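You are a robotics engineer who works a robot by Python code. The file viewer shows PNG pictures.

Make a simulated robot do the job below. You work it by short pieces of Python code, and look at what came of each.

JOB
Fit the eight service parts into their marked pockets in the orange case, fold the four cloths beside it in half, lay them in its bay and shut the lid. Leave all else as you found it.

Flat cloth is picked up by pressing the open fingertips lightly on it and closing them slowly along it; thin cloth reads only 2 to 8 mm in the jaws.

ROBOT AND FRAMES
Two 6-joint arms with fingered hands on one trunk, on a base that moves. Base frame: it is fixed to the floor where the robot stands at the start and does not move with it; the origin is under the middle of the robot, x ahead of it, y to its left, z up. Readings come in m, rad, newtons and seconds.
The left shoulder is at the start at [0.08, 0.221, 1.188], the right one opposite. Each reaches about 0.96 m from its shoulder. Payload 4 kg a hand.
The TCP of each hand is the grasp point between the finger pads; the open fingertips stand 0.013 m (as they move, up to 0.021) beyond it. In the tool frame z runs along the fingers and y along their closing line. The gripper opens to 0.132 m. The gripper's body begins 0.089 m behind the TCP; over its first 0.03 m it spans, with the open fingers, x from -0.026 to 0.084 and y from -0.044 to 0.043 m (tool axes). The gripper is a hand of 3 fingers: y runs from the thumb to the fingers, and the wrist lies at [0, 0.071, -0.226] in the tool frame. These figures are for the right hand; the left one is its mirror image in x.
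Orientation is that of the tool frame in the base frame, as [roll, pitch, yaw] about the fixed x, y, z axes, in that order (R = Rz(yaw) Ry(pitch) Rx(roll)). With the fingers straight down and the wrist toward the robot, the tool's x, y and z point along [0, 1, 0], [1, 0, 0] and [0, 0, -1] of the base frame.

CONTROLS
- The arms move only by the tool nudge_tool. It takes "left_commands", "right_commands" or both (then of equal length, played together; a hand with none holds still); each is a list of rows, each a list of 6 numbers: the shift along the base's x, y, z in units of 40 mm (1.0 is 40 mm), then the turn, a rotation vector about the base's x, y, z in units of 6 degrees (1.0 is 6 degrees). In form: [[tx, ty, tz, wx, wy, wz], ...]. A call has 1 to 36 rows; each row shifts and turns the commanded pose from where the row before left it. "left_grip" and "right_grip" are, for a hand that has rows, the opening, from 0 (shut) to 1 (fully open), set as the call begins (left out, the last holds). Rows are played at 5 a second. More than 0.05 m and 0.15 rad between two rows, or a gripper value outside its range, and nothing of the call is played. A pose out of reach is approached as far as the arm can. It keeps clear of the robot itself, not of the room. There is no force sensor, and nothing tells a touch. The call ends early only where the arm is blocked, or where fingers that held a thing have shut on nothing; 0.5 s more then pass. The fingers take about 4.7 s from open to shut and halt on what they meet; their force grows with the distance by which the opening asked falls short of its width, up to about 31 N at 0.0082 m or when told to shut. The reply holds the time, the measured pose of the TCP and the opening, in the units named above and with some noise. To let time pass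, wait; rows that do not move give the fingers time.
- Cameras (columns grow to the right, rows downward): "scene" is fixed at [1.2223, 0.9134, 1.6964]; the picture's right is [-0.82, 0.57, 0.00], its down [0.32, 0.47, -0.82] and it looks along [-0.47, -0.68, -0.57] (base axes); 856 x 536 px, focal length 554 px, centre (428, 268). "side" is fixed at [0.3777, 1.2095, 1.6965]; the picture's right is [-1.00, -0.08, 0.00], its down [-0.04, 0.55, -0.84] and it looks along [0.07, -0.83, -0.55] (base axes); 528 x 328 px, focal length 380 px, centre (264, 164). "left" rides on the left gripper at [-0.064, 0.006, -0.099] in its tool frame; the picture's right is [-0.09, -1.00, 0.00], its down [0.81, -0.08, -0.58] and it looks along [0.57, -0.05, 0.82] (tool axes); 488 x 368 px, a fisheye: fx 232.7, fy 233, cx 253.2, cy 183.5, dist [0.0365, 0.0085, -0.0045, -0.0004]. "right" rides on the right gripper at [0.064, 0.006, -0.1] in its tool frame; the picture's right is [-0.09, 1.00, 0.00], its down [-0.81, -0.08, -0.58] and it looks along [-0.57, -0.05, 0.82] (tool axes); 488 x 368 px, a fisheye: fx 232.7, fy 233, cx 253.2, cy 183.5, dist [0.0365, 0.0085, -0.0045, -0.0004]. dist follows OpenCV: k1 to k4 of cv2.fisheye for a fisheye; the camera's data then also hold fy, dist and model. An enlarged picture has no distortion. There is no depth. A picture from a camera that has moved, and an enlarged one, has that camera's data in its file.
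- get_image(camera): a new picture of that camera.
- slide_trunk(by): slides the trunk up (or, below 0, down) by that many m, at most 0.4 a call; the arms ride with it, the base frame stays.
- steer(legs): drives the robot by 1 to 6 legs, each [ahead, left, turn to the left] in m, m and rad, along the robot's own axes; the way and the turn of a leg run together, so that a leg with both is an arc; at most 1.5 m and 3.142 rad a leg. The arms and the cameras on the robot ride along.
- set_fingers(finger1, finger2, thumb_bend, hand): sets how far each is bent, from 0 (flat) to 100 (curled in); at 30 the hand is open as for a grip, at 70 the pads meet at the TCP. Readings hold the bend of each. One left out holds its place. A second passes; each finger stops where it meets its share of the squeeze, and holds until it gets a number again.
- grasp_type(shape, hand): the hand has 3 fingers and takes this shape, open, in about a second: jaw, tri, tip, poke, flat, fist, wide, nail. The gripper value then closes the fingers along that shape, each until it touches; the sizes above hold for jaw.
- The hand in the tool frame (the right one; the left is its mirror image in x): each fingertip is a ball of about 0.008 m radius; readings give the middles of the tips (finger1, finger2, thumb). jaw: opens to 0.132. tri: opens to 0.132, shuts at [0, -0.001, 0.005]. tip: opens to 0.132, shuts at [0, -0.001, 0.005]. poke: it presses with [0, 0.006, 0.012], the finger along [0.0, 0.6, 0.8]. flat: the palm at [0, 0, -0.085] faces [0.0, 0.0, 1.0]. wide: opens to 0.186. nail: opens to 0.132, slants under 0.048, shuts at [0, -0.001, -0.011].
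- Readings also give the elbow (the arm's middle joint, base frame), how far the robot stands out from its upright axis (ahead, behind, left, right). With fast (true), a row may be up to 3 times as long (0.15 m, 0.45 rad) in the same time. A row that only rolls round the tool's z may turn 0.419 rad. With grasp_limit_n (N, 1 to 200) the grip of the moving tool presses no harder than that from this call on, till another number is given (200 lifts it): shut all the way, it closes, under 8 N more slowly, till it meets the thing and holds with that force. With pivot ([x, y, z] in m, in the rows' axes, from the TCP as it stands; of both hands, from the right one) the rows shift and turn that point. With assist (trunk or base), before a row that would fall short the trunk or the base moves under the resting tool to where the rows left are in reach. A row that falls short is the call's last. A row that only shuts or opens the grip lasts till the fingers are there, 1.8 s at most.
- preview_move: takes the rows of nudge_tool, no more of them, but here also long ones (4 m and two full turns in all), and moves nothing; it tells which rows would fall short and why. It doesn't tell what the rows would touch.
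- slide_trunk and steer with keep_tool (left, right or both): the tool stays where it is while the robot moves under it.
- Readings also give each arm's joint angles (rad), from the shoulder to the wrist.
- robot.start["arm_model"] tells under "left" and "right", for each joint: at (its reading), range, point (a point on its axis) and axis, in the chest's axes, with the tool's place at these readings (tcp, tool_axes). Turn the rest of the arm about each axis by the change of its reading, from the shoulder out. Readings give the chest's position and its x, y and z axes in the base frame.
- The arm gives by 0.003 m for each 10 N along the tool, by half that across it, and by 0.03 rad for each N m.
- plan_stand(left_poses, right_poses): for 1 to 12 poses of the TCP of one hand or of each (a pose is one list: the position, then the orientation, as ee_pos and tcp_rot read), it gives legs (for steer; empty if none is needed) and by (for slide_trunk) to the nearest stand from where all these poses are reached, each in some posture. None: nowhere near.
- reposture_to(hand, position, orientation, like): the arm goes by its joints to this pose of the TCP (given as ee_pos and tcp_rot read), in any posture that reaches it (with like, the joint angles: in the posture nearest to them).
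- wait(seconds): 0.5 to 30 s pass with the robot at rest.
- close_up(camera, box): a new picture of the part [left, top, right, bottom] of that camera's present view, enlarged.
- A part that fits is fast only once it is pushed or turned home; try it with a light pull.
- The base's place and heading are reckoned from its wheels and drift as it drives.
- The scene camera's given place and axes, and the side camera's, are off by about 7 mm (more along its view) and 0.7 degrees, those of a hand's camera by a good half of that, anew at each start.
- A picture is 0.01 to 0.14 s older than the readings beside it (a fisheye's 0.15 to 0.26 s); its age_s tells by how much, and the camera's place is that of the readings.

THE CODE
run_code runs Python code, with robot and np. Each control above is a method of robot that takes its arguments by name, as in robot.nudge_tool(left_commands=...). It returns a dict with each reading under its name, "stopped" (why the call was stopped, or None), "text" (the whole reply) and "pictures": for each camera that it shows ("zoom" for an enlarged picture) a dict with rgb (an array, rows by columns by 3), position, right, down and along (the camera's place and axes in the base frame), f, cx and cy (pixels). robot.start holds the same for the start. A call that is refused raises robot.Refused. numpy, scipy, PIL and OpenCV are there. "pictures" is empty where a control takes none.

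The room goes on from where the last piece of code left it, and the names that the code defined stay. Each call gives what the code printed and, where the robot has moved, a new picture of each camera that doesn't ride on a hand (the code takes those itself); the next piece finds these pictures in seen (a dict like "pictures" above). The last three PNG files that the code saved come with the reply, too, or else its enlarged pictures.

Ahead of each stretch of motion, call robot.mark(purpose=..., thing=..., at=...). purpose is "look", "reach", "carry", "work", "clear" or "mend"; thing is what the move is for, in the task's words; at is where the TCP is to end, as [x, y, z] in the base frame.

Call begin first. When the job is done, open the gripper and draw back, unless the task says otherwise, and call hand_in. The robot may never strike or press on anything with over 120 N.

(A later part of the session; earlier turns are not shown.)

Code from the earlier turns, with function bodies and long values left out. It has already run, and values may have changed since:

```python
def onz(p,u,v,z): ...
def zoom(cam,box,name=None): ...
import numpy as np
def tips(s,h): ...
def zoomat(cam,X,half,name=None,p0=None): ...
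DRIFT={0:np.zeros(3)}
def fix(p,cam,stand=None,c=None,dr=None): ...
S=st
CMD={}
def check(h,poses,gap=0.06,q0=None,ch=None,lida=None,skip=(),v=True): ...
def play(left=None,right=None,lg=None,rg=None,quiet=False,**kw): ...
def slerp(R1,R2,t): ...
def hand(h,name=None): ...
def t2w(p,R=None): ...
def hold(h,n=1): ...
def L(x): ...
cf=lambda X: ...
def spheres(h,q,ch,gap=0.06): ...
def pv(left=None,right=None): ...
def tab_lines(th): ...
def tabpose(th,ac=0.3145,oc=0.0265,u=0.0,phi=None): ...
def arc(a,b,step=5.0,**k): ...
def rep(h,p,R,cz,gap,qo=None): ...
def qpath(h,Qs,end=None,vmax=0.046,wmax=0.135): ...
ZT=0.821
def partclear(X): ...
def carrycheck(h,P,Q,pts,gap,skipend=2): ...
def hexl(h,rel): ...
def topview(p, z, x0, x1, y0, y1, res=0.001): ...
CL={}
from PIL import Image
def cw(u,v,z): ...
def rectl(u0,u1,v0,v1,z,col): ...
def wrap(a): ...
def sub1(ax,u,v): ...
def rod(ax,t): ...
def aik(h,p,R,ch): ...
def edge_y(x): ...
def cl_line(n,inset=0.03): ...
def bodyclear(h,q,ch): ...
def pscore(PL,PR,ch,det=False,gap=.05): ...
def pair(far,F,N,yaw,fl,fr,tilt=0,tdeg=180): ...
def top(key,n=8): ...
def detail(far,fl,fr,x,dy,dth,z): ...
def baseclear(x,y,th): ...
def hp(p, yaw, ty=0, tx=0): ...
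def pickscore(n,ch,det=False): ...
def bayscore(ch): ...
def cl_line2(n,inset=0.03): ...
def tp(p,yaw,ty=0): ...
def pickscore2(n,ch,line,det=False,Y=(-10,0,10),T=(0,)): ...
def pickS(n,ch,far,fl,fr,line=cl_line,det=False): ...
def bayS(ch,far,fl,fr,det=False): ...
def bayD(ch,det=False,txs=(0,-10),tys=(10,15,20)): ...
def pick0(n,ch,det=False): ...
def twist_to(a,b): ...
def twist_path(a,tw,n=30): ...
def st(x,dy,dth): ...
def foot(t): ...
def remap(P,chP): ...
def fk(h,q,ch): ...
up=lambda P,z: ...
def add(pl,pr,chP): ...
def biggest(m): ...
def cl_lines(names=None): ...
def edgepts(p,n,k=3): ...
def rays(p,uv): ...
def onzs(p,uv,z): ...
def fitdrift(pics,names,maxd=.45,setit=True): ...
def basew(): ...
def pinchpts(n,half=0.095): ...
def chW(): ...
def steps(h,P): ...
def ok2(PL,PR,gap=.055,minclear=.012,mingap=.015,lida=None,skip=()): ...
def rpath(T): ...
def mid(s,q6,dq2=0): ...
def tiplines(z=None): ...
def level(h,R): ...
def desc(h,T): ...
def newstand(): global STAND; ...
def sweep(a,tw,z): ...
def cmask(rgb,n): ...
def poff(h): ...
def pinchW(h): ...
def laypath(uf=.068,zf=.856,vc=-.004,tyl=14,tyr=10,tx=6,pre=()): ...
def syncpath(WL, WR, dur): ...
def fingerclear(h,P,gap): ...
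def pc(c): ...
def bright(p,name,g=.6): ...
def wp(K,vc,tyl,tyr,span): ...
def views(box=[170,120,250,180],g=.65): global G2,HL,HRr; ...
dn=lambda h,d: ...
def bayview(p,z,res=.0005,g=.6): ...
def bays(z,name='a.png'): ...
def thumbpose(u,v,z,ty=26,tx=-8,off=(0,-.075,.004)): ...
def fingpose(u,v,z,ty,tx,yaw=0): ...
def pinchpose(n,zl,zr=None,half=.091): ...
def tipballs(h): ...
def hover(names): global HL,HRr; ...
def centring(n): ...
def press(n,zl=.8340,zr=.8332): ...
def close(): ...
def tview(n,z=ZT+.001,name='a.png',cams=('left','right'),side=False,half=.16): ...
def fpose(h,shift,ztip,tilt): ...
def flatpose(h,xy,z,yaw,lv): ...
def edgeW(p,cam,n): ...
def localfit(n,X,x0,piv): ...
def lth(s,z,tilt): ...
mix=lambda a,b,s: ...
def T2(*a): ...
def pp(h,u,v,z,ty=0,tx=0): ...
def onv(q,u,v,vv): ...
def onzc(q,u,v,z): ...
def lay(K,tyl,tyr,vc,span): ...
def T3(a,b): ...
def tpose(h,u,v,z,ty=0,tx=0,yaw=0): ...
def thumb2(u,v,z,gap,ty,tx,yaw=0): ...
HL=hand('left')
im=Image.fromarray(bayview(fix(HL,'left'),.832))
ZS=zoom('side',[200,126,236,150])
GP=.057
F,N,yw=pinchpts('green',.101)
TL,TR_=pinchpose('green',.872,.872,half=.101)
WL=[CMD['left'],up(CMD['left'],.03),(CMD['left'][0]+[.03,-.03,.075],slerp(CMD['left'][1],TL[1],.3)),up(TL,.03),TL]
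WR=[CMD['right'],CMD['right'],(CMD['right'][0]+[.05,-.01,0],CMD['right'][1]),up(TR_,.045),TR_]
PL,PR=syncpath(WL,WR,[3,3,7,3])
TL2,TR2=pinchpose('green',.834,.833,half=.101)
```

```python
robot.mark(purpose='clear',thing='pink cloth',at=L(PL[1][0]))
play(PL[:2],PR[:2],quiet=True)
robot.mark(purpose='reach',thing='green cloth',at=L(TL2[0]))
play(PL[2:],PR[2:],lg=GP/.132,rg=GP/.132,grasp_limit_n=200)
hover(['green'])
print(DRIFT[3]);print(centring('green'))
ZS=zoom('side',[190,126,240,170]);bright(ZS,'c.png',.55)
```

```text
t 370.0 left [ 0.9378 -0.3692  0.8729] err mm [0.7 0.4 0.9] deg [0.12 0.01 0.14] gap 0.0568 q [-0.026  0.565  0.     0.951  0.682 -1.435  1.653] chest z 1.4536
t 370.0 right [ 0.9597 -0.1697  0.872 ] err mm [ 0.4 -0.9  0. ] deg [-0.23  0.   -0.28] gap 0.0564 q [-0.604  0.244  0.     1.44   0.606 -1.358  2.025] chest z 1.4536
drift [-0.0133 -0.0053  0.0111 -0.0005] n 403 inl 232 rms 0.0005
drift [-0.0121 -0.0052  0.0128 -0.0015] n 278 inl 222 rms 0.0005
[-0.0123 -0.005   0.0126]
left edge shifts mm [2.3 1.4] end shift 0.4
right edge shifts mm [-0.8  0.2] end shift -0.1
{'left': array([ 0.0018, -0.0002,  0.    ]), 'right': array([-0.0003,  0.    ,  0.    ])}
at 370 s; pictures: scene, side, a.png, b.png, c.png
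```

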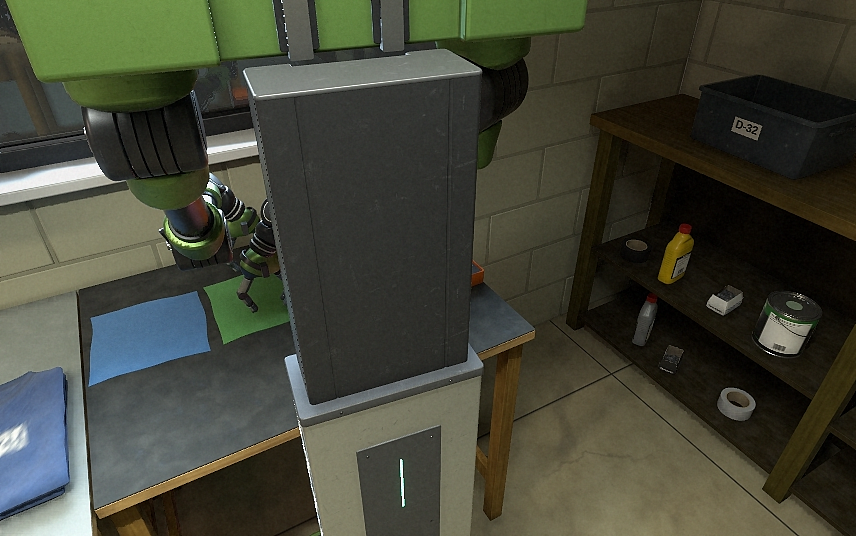

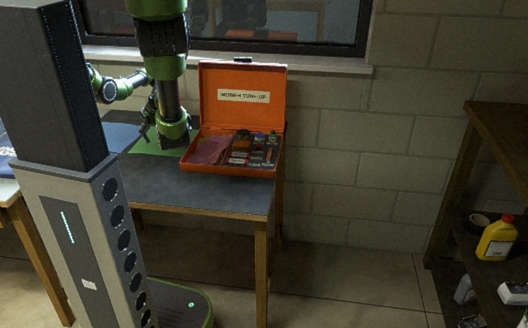

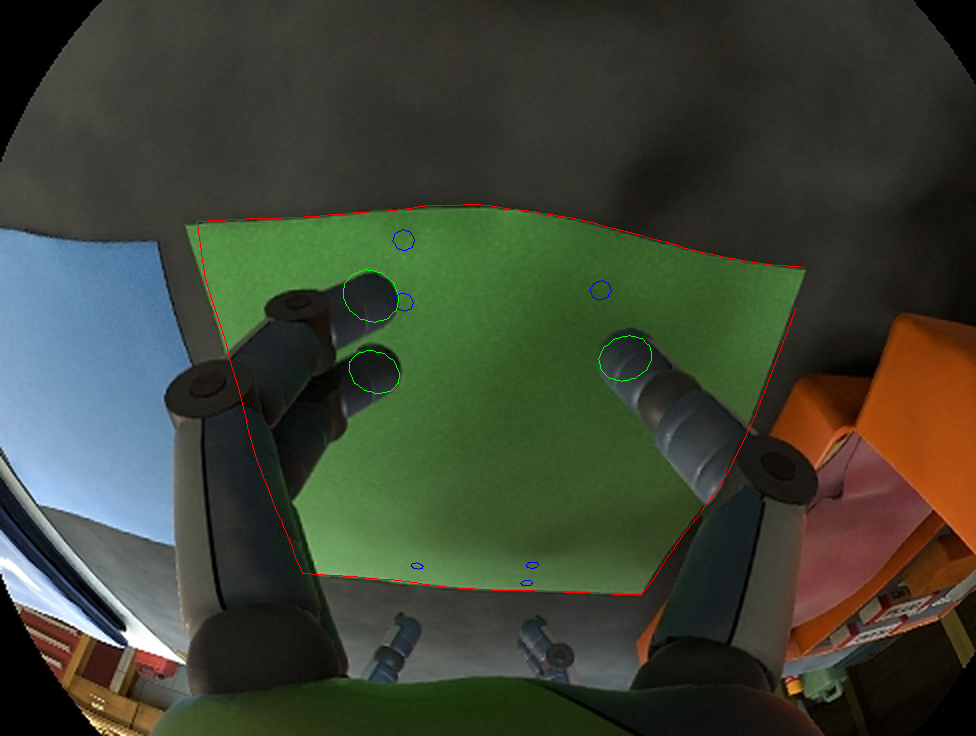

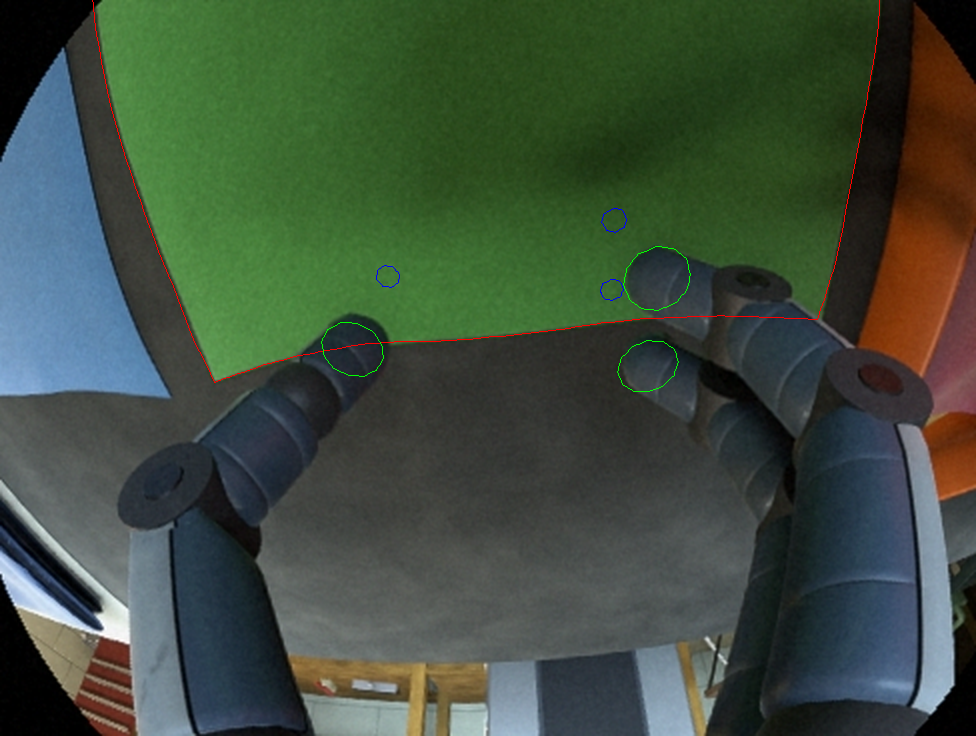

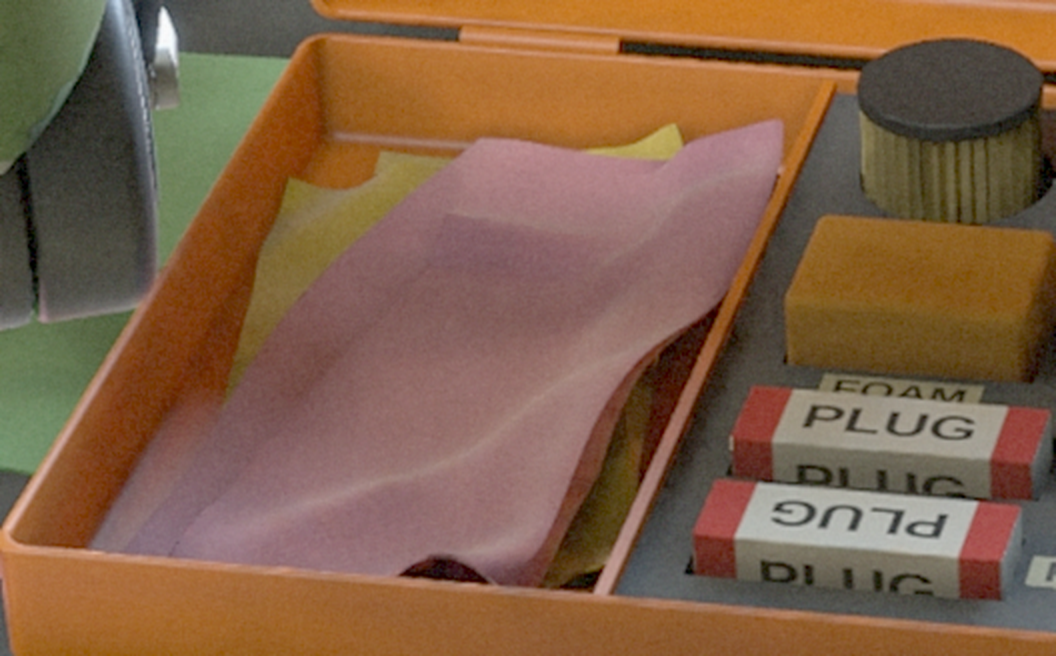

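```python
cs=centring('green');TL,TR_=pinchpose('green',.8334,.8330,half=.101);T={'left':TL,'right':TR_};P={}
f0={h:np.array(S[h+'_fingertips']) for h in T}
for h in T: P[h]=desc(h,(T[h][0]+cs[h],T[h][1]))
ok2(P['left'],P['right'],gap=GP,mingap=.008)
play(P['left'],P['right'])
for h in T: print(np.round(tips(S,h)[:,2],4),np.round((np.array(S[h+'_fingertips'])-f0[h])*1e3,1).tolist())
bright(hand('left'),'a.png',.7);bright(hand('right'),'b.png',.7)
```

```text
left edge shifts mm [2.3 1.4] end shift 0.4
right edge shifts mm [-0.8  0.2] end shift -0.1
left 6 rows; ik err 0.0001; max dq 0.09; margin 0.62 j6 @0 {} end q [-0.02  0.62  0.    0.73  0.7  -1.31  1.54]
right 6 rows; ik err 0.0000; max dq 0.06; margin 0.68 j6 @0 {} end q [-0.6   0.26  0.    1.3   0.63 -1.27  1.95]
arm gap (0.05, 'fore', 'flange', 0) body 0.124 steps [0.014 0.   ] [0.014 0.   ]
t 371.4 left [ 0.9398 -0.3691  0.8351] err mm [0.9 0.7 1.7] deg [0.12 0.07 0.14] gap 0.0568 q [-0.021  0.604  0.     0.773  0.702 -1.328  1.559] chest z 1.4537
t 371.4 right [ 0.9589 -0.1695  0.8339] err mm [-0.1 -0.7  0.9] deg [-0.23  0.   -0.28] gap 0.0564 q [-0.602  0.251  0.     1.319  0.623 -1.265  1.957] chest z 1.4537
[0.83   0.831  0.8308] [[0.9, 1.4, 0.2], [0.0, 0.0, 0.0], [0.0, 0.0, 0.0]]
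[0.8297 0.8293 0.8292] [[0.0, 0.0, 0.0], [0.8, 1.7, 0.5], [0.0, 0.0, 0.0]]
at 371 s; pictures: scene, side, a.png, b.png
```

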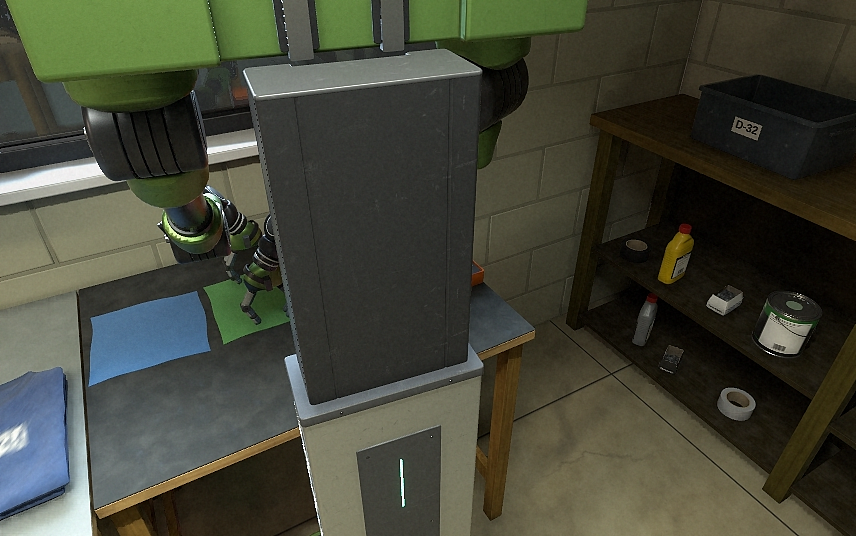

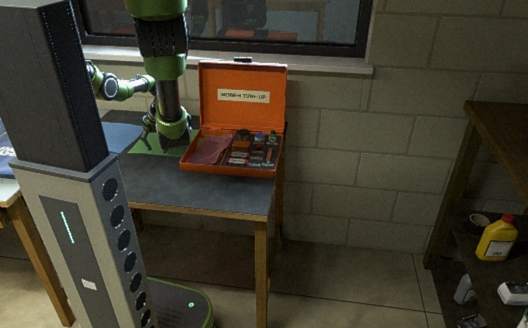

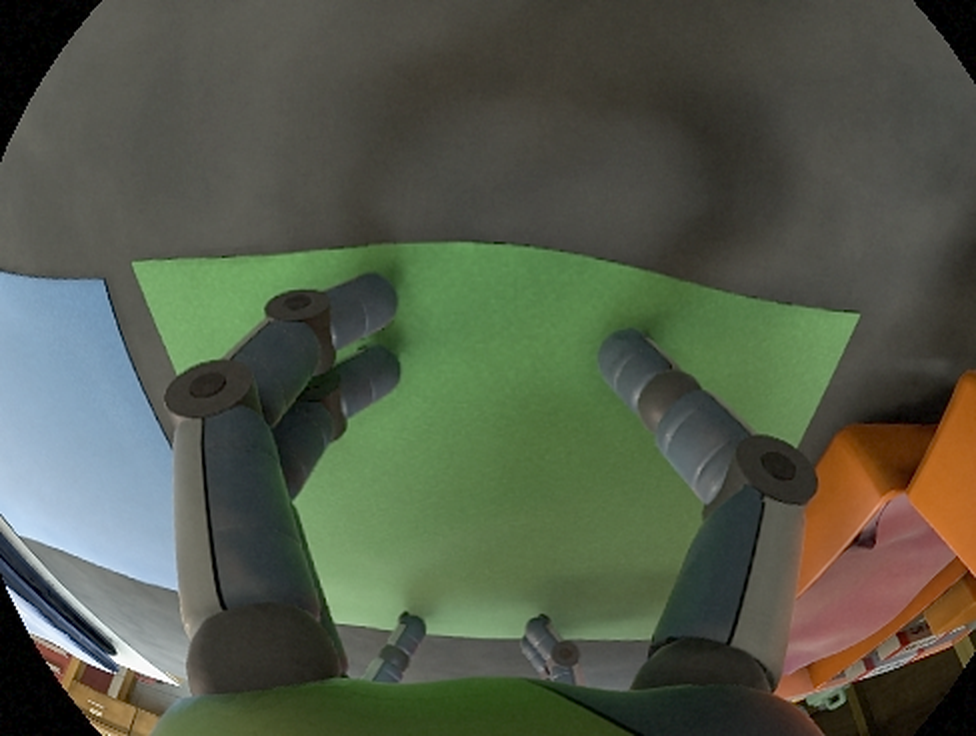

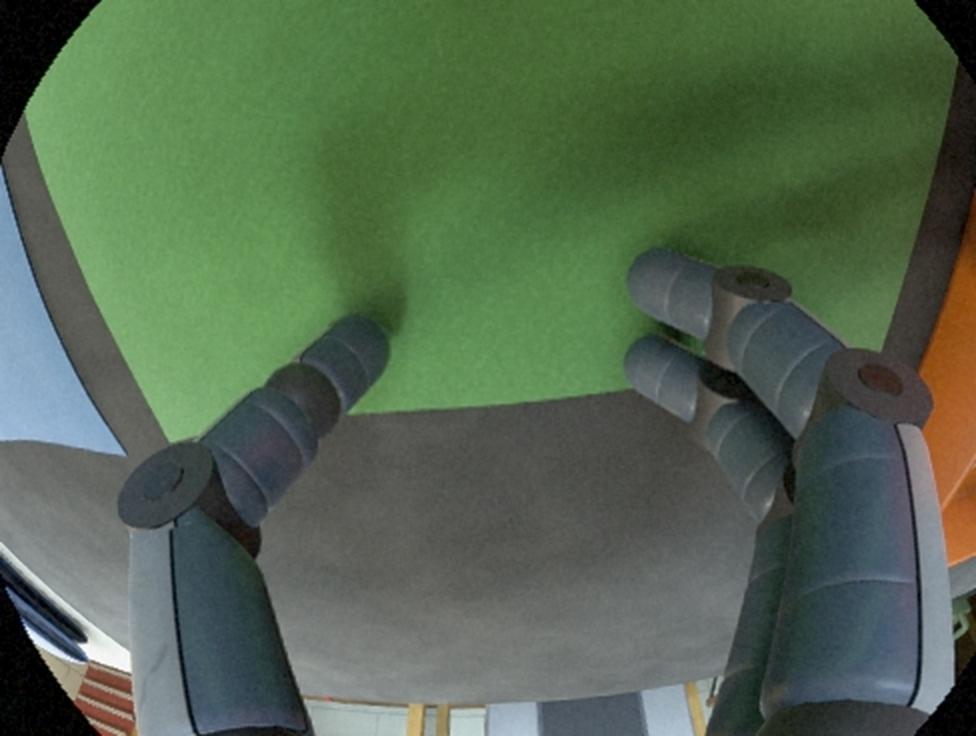

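```python
robot.mark(purpose='work',thing='green cloth',at=L(CMD['left'][0]))
play([dn('left',[0,0,-.0006])]*2,[dn('right',[0,0,-.0005])]*2)
close()
```

```text
t 372.0 left [ 0.9396 -0.3691  0.8354] err mm [0.7 0.7 2.6] deg [0.15 0.3  0.14] gap 0.0559 q [-0.021  0.606  0.     0.77   0.705 -1.328  1.555] chest z 1.4536
t 372.0 right [ 0.9589 -0.1694  0.8339] err mm [-0.1 -0.6  1.4] deg [-0.22  0.12 -0.28] gap 0.0568 q [-0.602  0.251  0.     1.318  0.623 -1.267  1.957] chest z 1.4536
t 375.9 left [ 0.9393 -0.3689  0.8344] err mm [0.4 0.9 1.6] deg [0.12 0.07 0.14] gap 0.0099 q [-0.023  0.606  0.     0.766  0.702 -1.326  1.557] chest z 1.4536
t 375.9 right [ 0.9583 -0.1706  0.8347] err mm [-0.7 -1.8  2.2] deg [-0.4   0.02 -0.39] gap 0.0005 q [-0.602  0.251  0.     1.321  0.621 -1.265  1.957] chest z 1.4536
[0.8336 0.8308 0.8324] [74.0, 75.0, 63.0] [[-0.0124, -0.0004, 0.0008], [0.0116, -0.0039, 0.0036], [0.0004, -0.0173, 0.0018]]
[0.8286 0.8311 0.8315] [71.0, 71.0, 72.0] [[0.0117, 0.0046, 0.0062], [-0.0121, 0.006, 0.0036], [0.0003, -0.0095, 0.0031]]
at 376 s; pictures: scene, side, a.png, b.png
```

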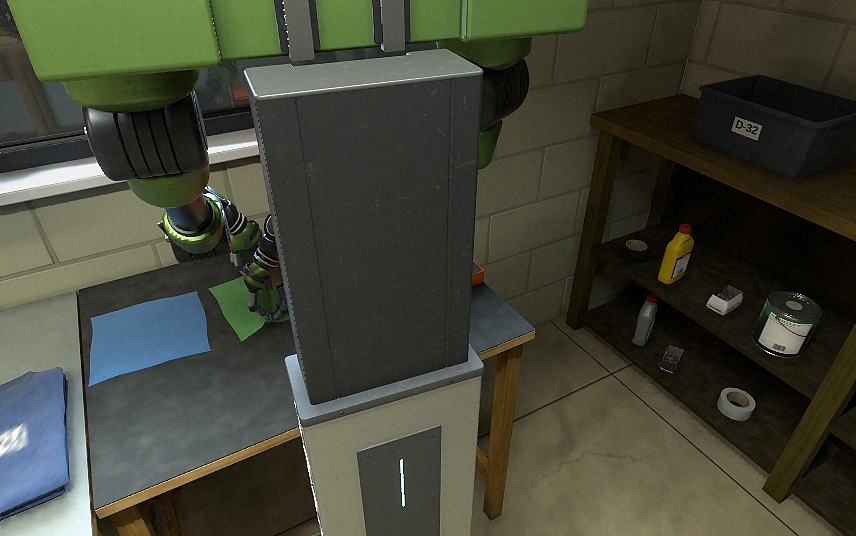

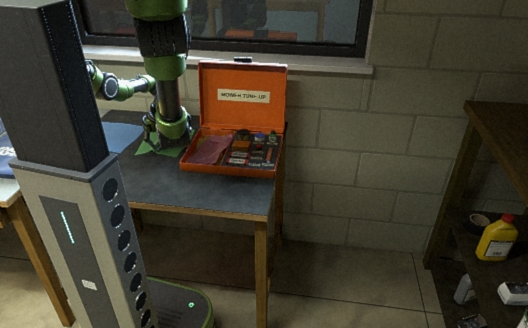

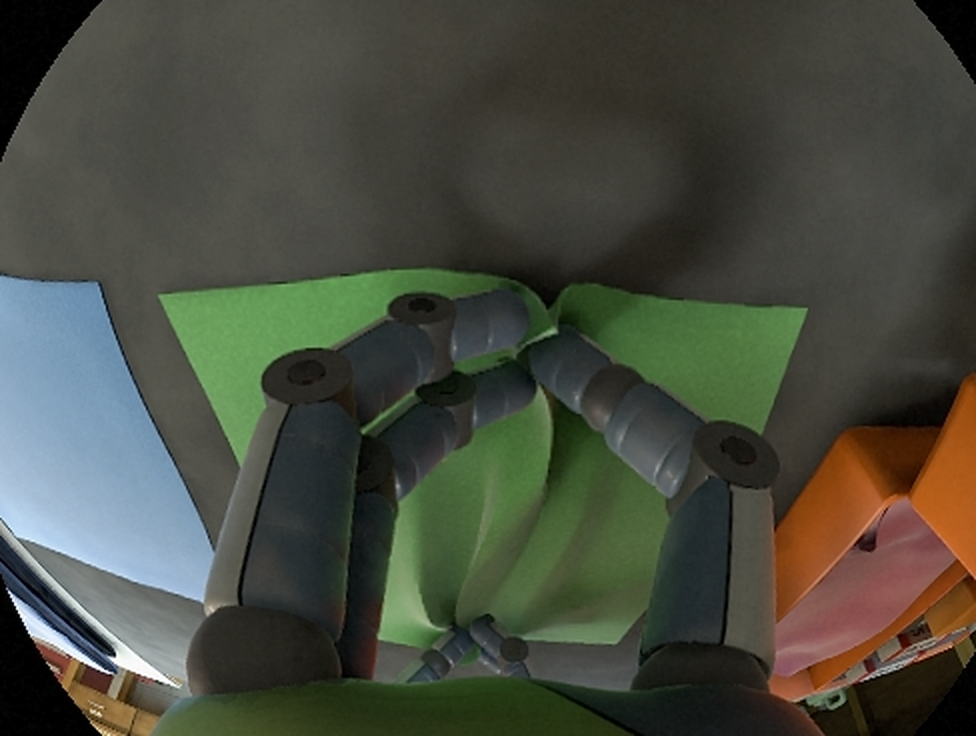

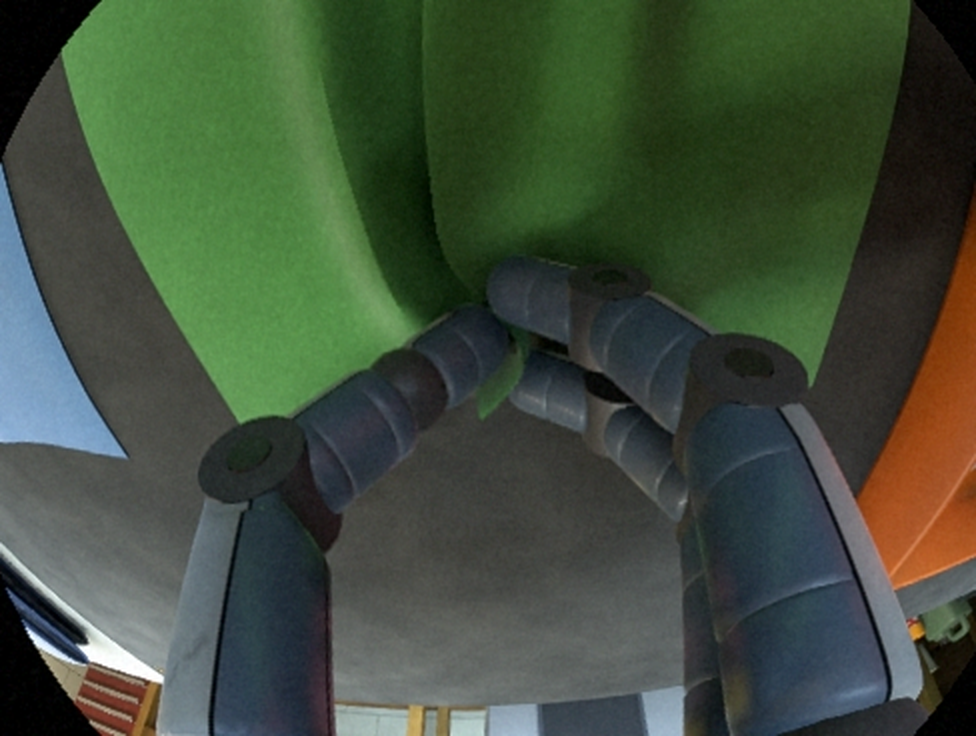

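```python
bright(zoom('right',[170,90,330,250]),'a.png',.55)
bright(zoom('left',[170,190,320,345]),'b.png',.6)
bright(zoom('left',[190,100,340,230]),'c.png',.6)
HL=hand('left');HRr=hand('right');qL=fix(HL,'left');qR=fix(HRr,'right')
print(np.round(CL['green']['cor'],3))
for q,u,v in((qL,159,295),(qL,807,308),(qL,618,643),(qR,812,388)): print(np.round(onz(q,u/2,v/2,ZT+.001),3))
print(pinchW('left'),pinchW('right'))
```

```text
[[ 1.057 -0.404]
 [ 0.81  -0.383]
 [ 0.832 -0.132]
 [ 1.081 -0.152]]
[ 1.05  -0.391  0.822]
[ 0.837 -0.385  0.822]
[ 0.86  -0.138  0.822]
[ 0.859 -0.133  0.822]
[ 0.9254 -0.374   0.8307] [ 0.9547 -0.174   0.8285]
at 376 s; pictures: a.png, b.png, c.png
```

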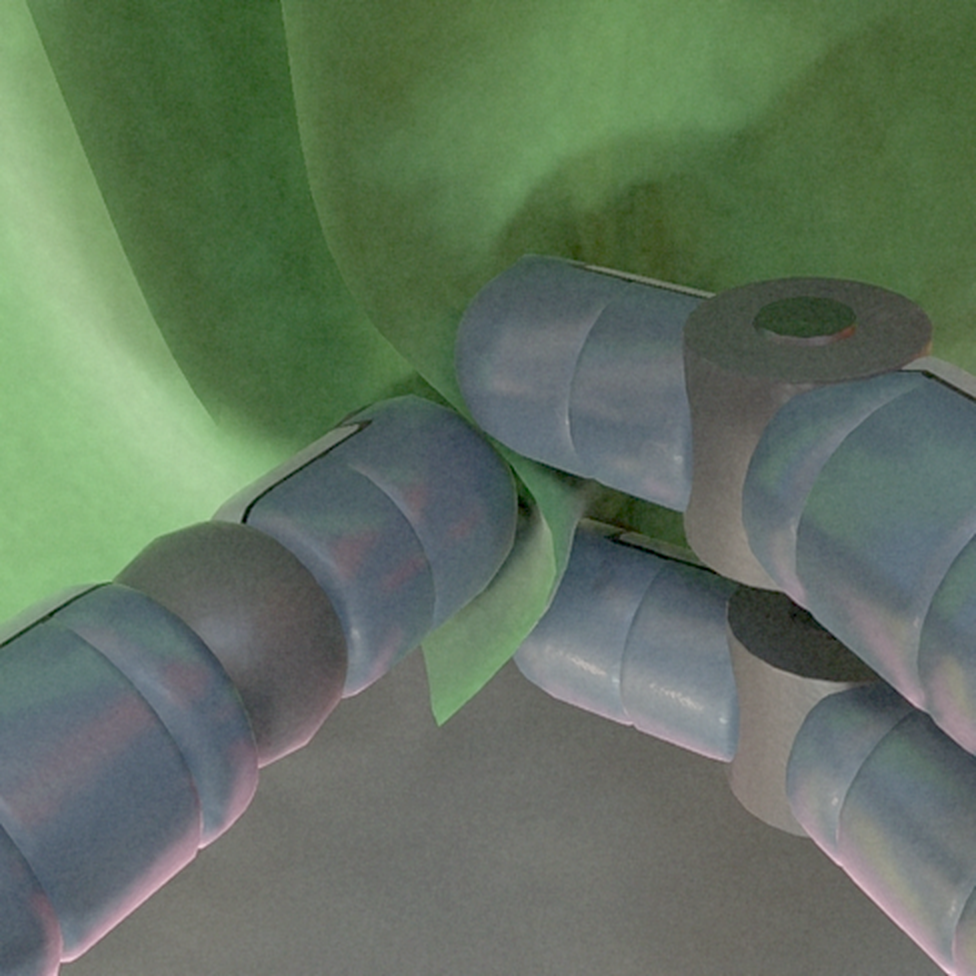

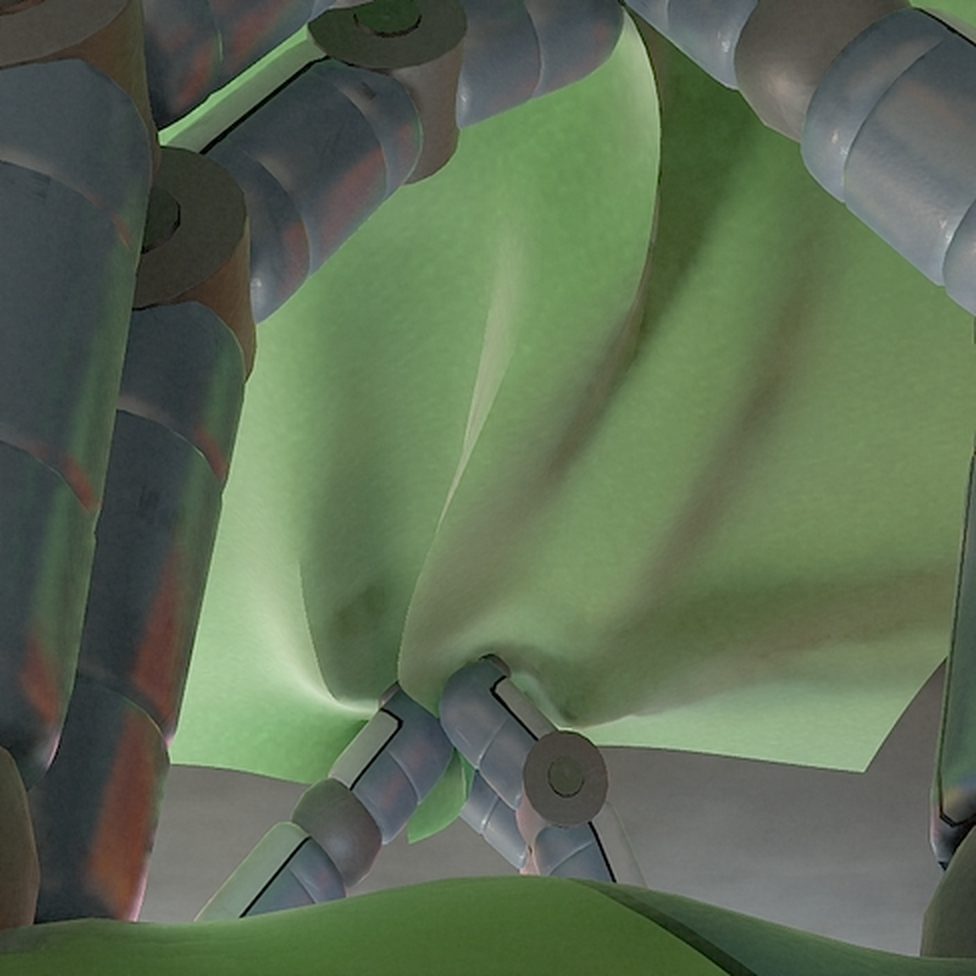

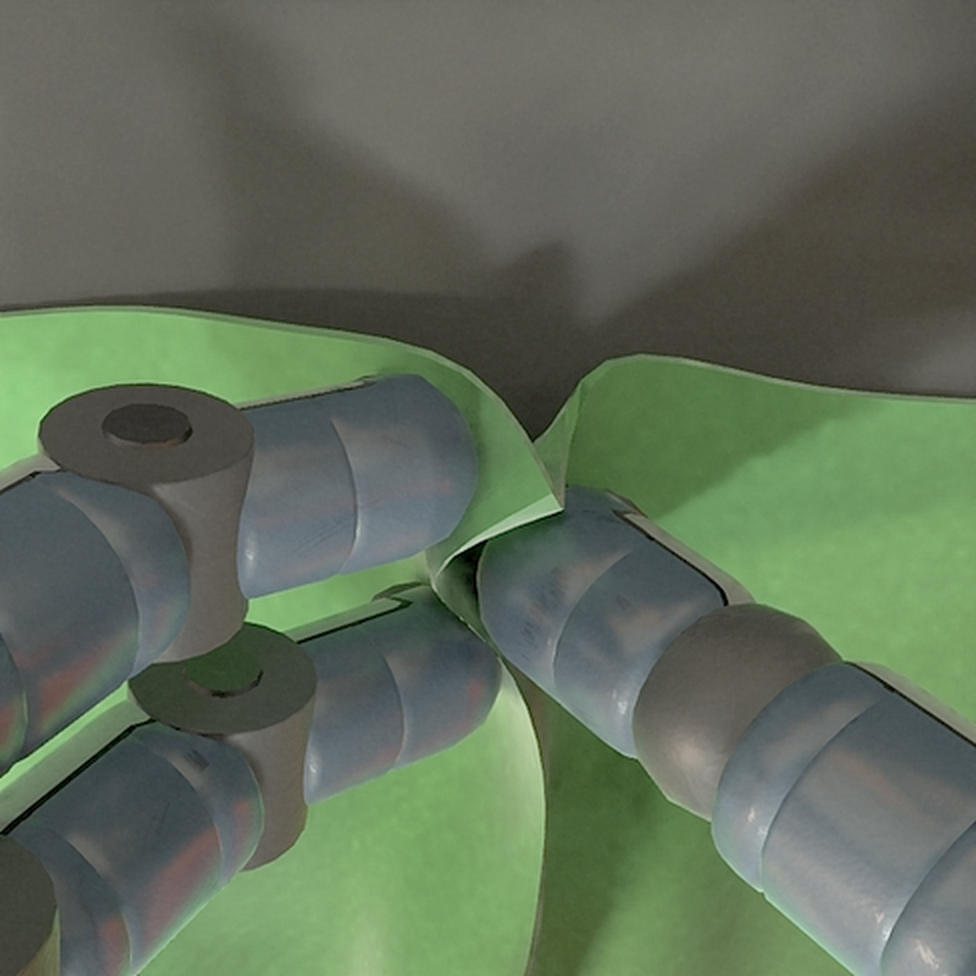

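```python
zs=[.003,.008,.016,.026,.035,.04]
PR=[(CMD['right'][0]+[0,-z*.12,z],CMD['right'][1]) for z in zs];PL=[up(CMD['left'],min(z,.004)) for z in zs]
ok2(PL,PR,gap=.02,mingap=.01)
robot.mark(purpose='carry',thing='green cloth',at=L(PR[-1][0]))
play(PL,PR)
print(S['right_fingertips'],S['left_fingertips'])
HL=hand('left');HRr=hand('right');bright(HL,'a.png',.65);bright(HRr,'b.png',.65)
G2=zoomat('side',[[0.95,-.25,ZT]],40);bright(G2,'c.png',.6)
```

```text
left 6 rows; ik err 0.0000; max dq 0.03; margin 0.69 j6 @1 {} end q [-0.02  0.62  0.    0.74  0.7  -1.32  1.55]
right 6 rows; ik err 0.0001; max dq 0.03; margin 0.65 j6 @5 {} end q [-0.6   0.27  0.    1.41  0.61 -1.36  2.01]
arm gap (0.039, 'fore', 'flange', 5) body 0.125 steps [0.003 0.   ] [0.01 0.  ]
t 377.5 left [ 0.9398 -0.369   0.8375] err mm [0.9 0.8 0.7] deg [0.12 0.07 0.14] gap 0.008 q [-0.023  0.599  0.     0.791  0.698 -1.339  1.567] chest z 1.4535
t 377.5 right [ 0.9588 -0.1745  0.8722] err mm [-0.2 -0.9 -0.3] deg [-0.17 -0.   -0.39] gap 0.0 q [-0.599  0.257  0.     1.424  0.607 -1.358  2.019] chest z 1.4535
[[0.0117, 0.0046, 0.0062], [-0.012, 0.0049, 0.0017], [-0.0003, -0.0083, 0.0033]] [[-0.0121, -0.0006, 0.0013], [0.0116, -0.0039, 0.0036], [0.0004, -0.0173, 0.0018]]
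at 378 s; pictures: scene, side, a.png, b.png, c.png
```

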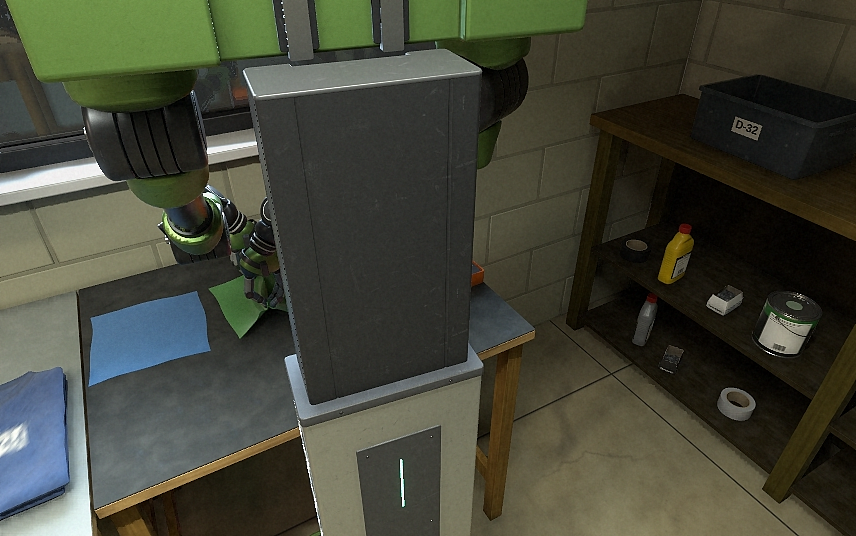

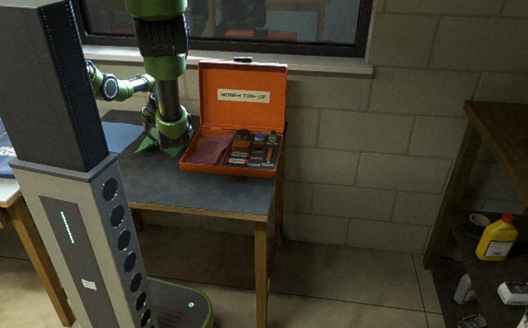

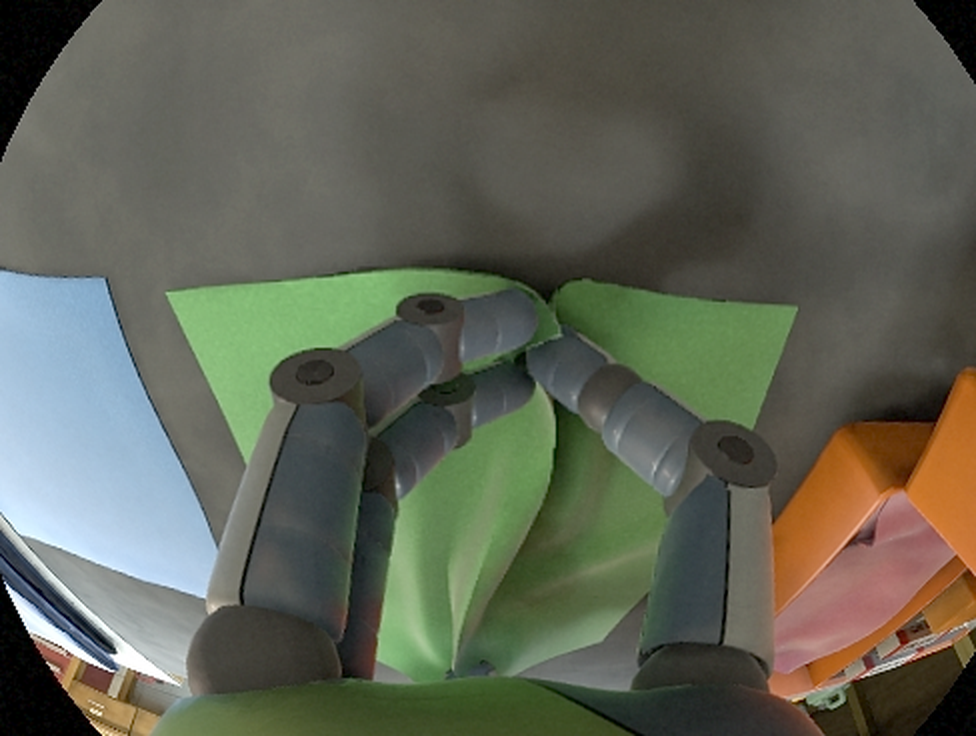

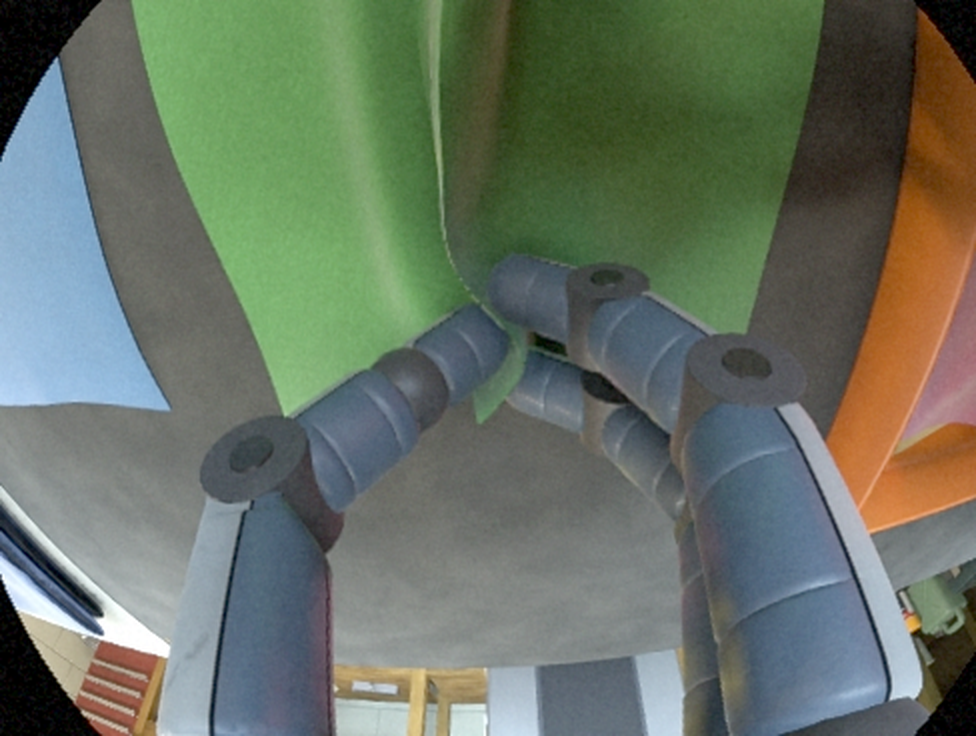

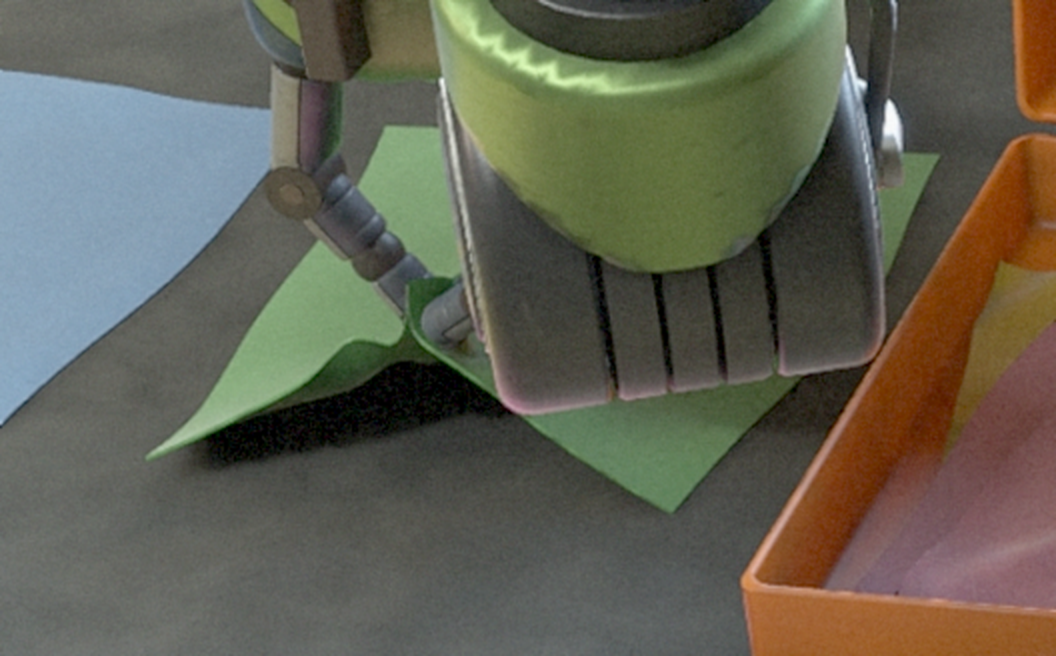

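```python
yw=-5.6
T=flatpose('left',[.948,-.369],.8445,yw,.014)
PL=[up(CMD['left'],.001),up(CMD['left'],.003)]+[(CMD['left'][0]+(T[0]-CMD['left'][0])*s,T[1]) for s in(.45,.65,.85,1,1)]
ok2(PL,hold('right',len(PL)),gap=.045,mingap=.01)
robot.mark(purpose='mend',thing='green cloth',at=L(T[0]))
play(PL,None,lg=.046/.132)
HL=hand('left');bright(HL,'a.png',.65);qL=fix(HL,'left')
tview('green',cams=('left',),name='b.png')
```

```text
left 7 rows; ik err 0.0001; max dq 0.04; margin 0.63 j6 @5 {} end q [-0.    0.57  0.    0.86  0.69 -1.38  1.58]
right 7 rows; ik err 0.0000; max dq 0.01; margin 0.65 j6 @0 {} end q [-0.6   0.26  0.    1.41  0.61 -1.36  2.01]
arm gap (0.039, 'fore', 'flange', 0) body 0.125 steps [0.006 0.   ] [0. 0.]
t 379.1 left [ 0.9528 -0.3631  0.8449] err mm [0.9 0.9 0.4] deg [0.12 0.07 0.14] gap 0.0462 q [-0.002  0.55   0.     0.895  0.691 -1.393  1.588] chest z 1.4536
at 379 s; pictures: scene, side, a.png, b.png
```

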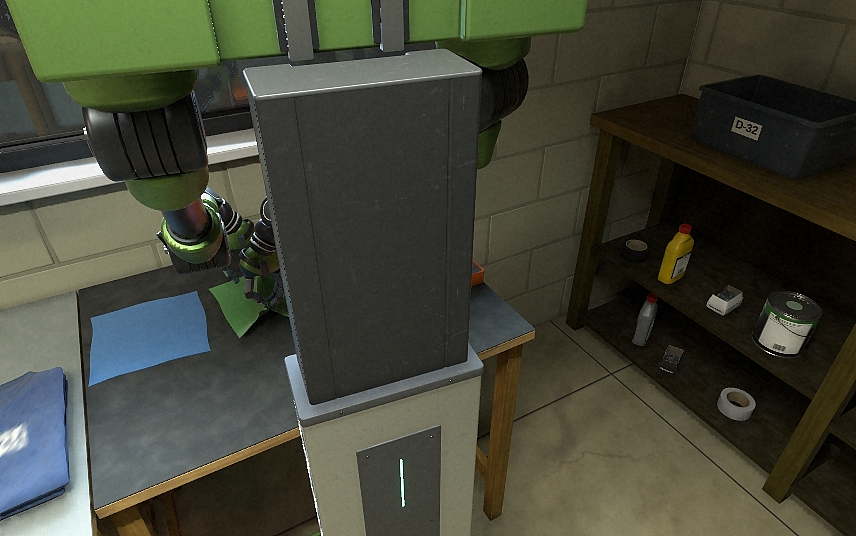

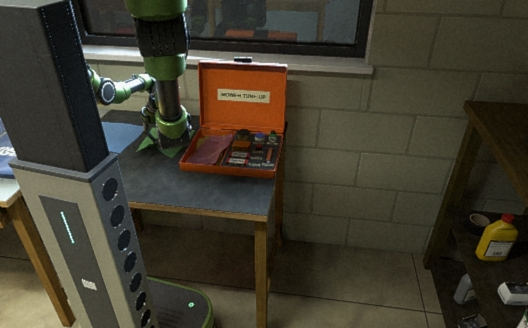

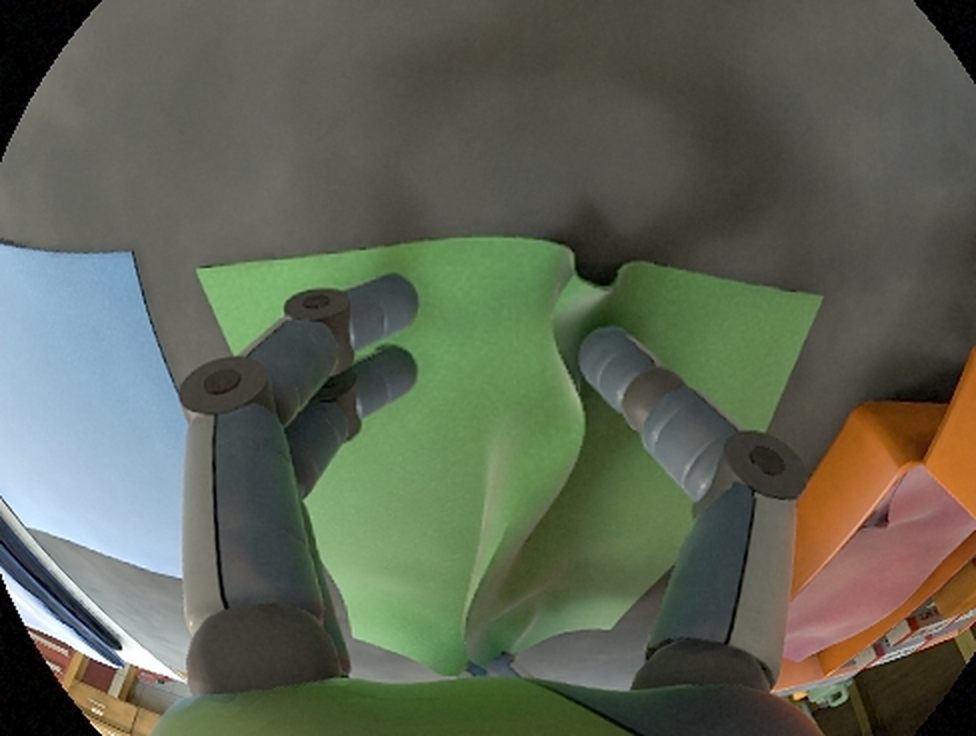

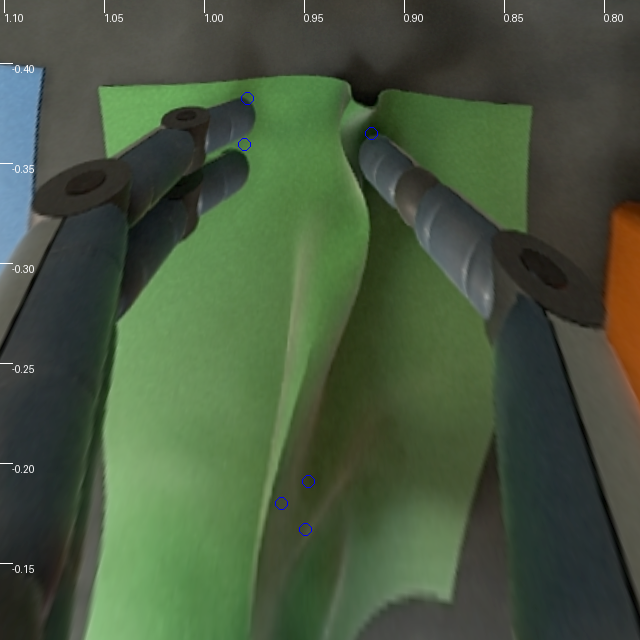

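```python
T=flatpose('left',[.9465,-.369],.8330,yw,.014)
PL=[(CMD['left'][0]+(T[0]-CMD['left'][0])*np.array([1,1,s]),T[1]) for s in(0,0,.4,.75,.95,1,1)]
play(PL,None,lg=.053/.132)
print(np.round(tips(S,'left')[:,2],4));bright(hand('left'),'b.png',.65)
play(hold('left',2),None,lg=0,grasp_limit_n=15)
print(S['left_fingertips'],S['left_bend'])
HL=hand('left');bright(HL,'a.png',.65);qL=fix(HL,'left')
tview('green',cams=('left',),name='c.png');print(pinchW('left'))
```

```text
t 380.6 left [ 0.9513 -0.3634  0.8348] err mm [0.9 0.6 1.8] deg [0.12 0.01 0.14] gap 0.0531 q [-0.005  0.565  0.     0.84   0.695 -1.36   1.564] chest z 1.4536
[0.8307 0.8303 0.8305]
t 383.9 left [ 0.9505 -0.3632  0.835 ] err mm [0.1 0.8 2. ] deg [0.12 0.07 0.14] gap 0.0037 q [-0.005  0.565  0.     0.838  0.698 -1.36   1.564] chest z 1.4535
[[-0.0123, 0.016, 0.002], [0.0118, 0.0052, 0.0051], [-0.0001, -0.0059, 0.0043]] [67.0, 71.0, 70.0]
[ 0.9489 -0.3694  0.8291]
at 384 s; pictures: scene, side, b.png, a.png, c.png
```

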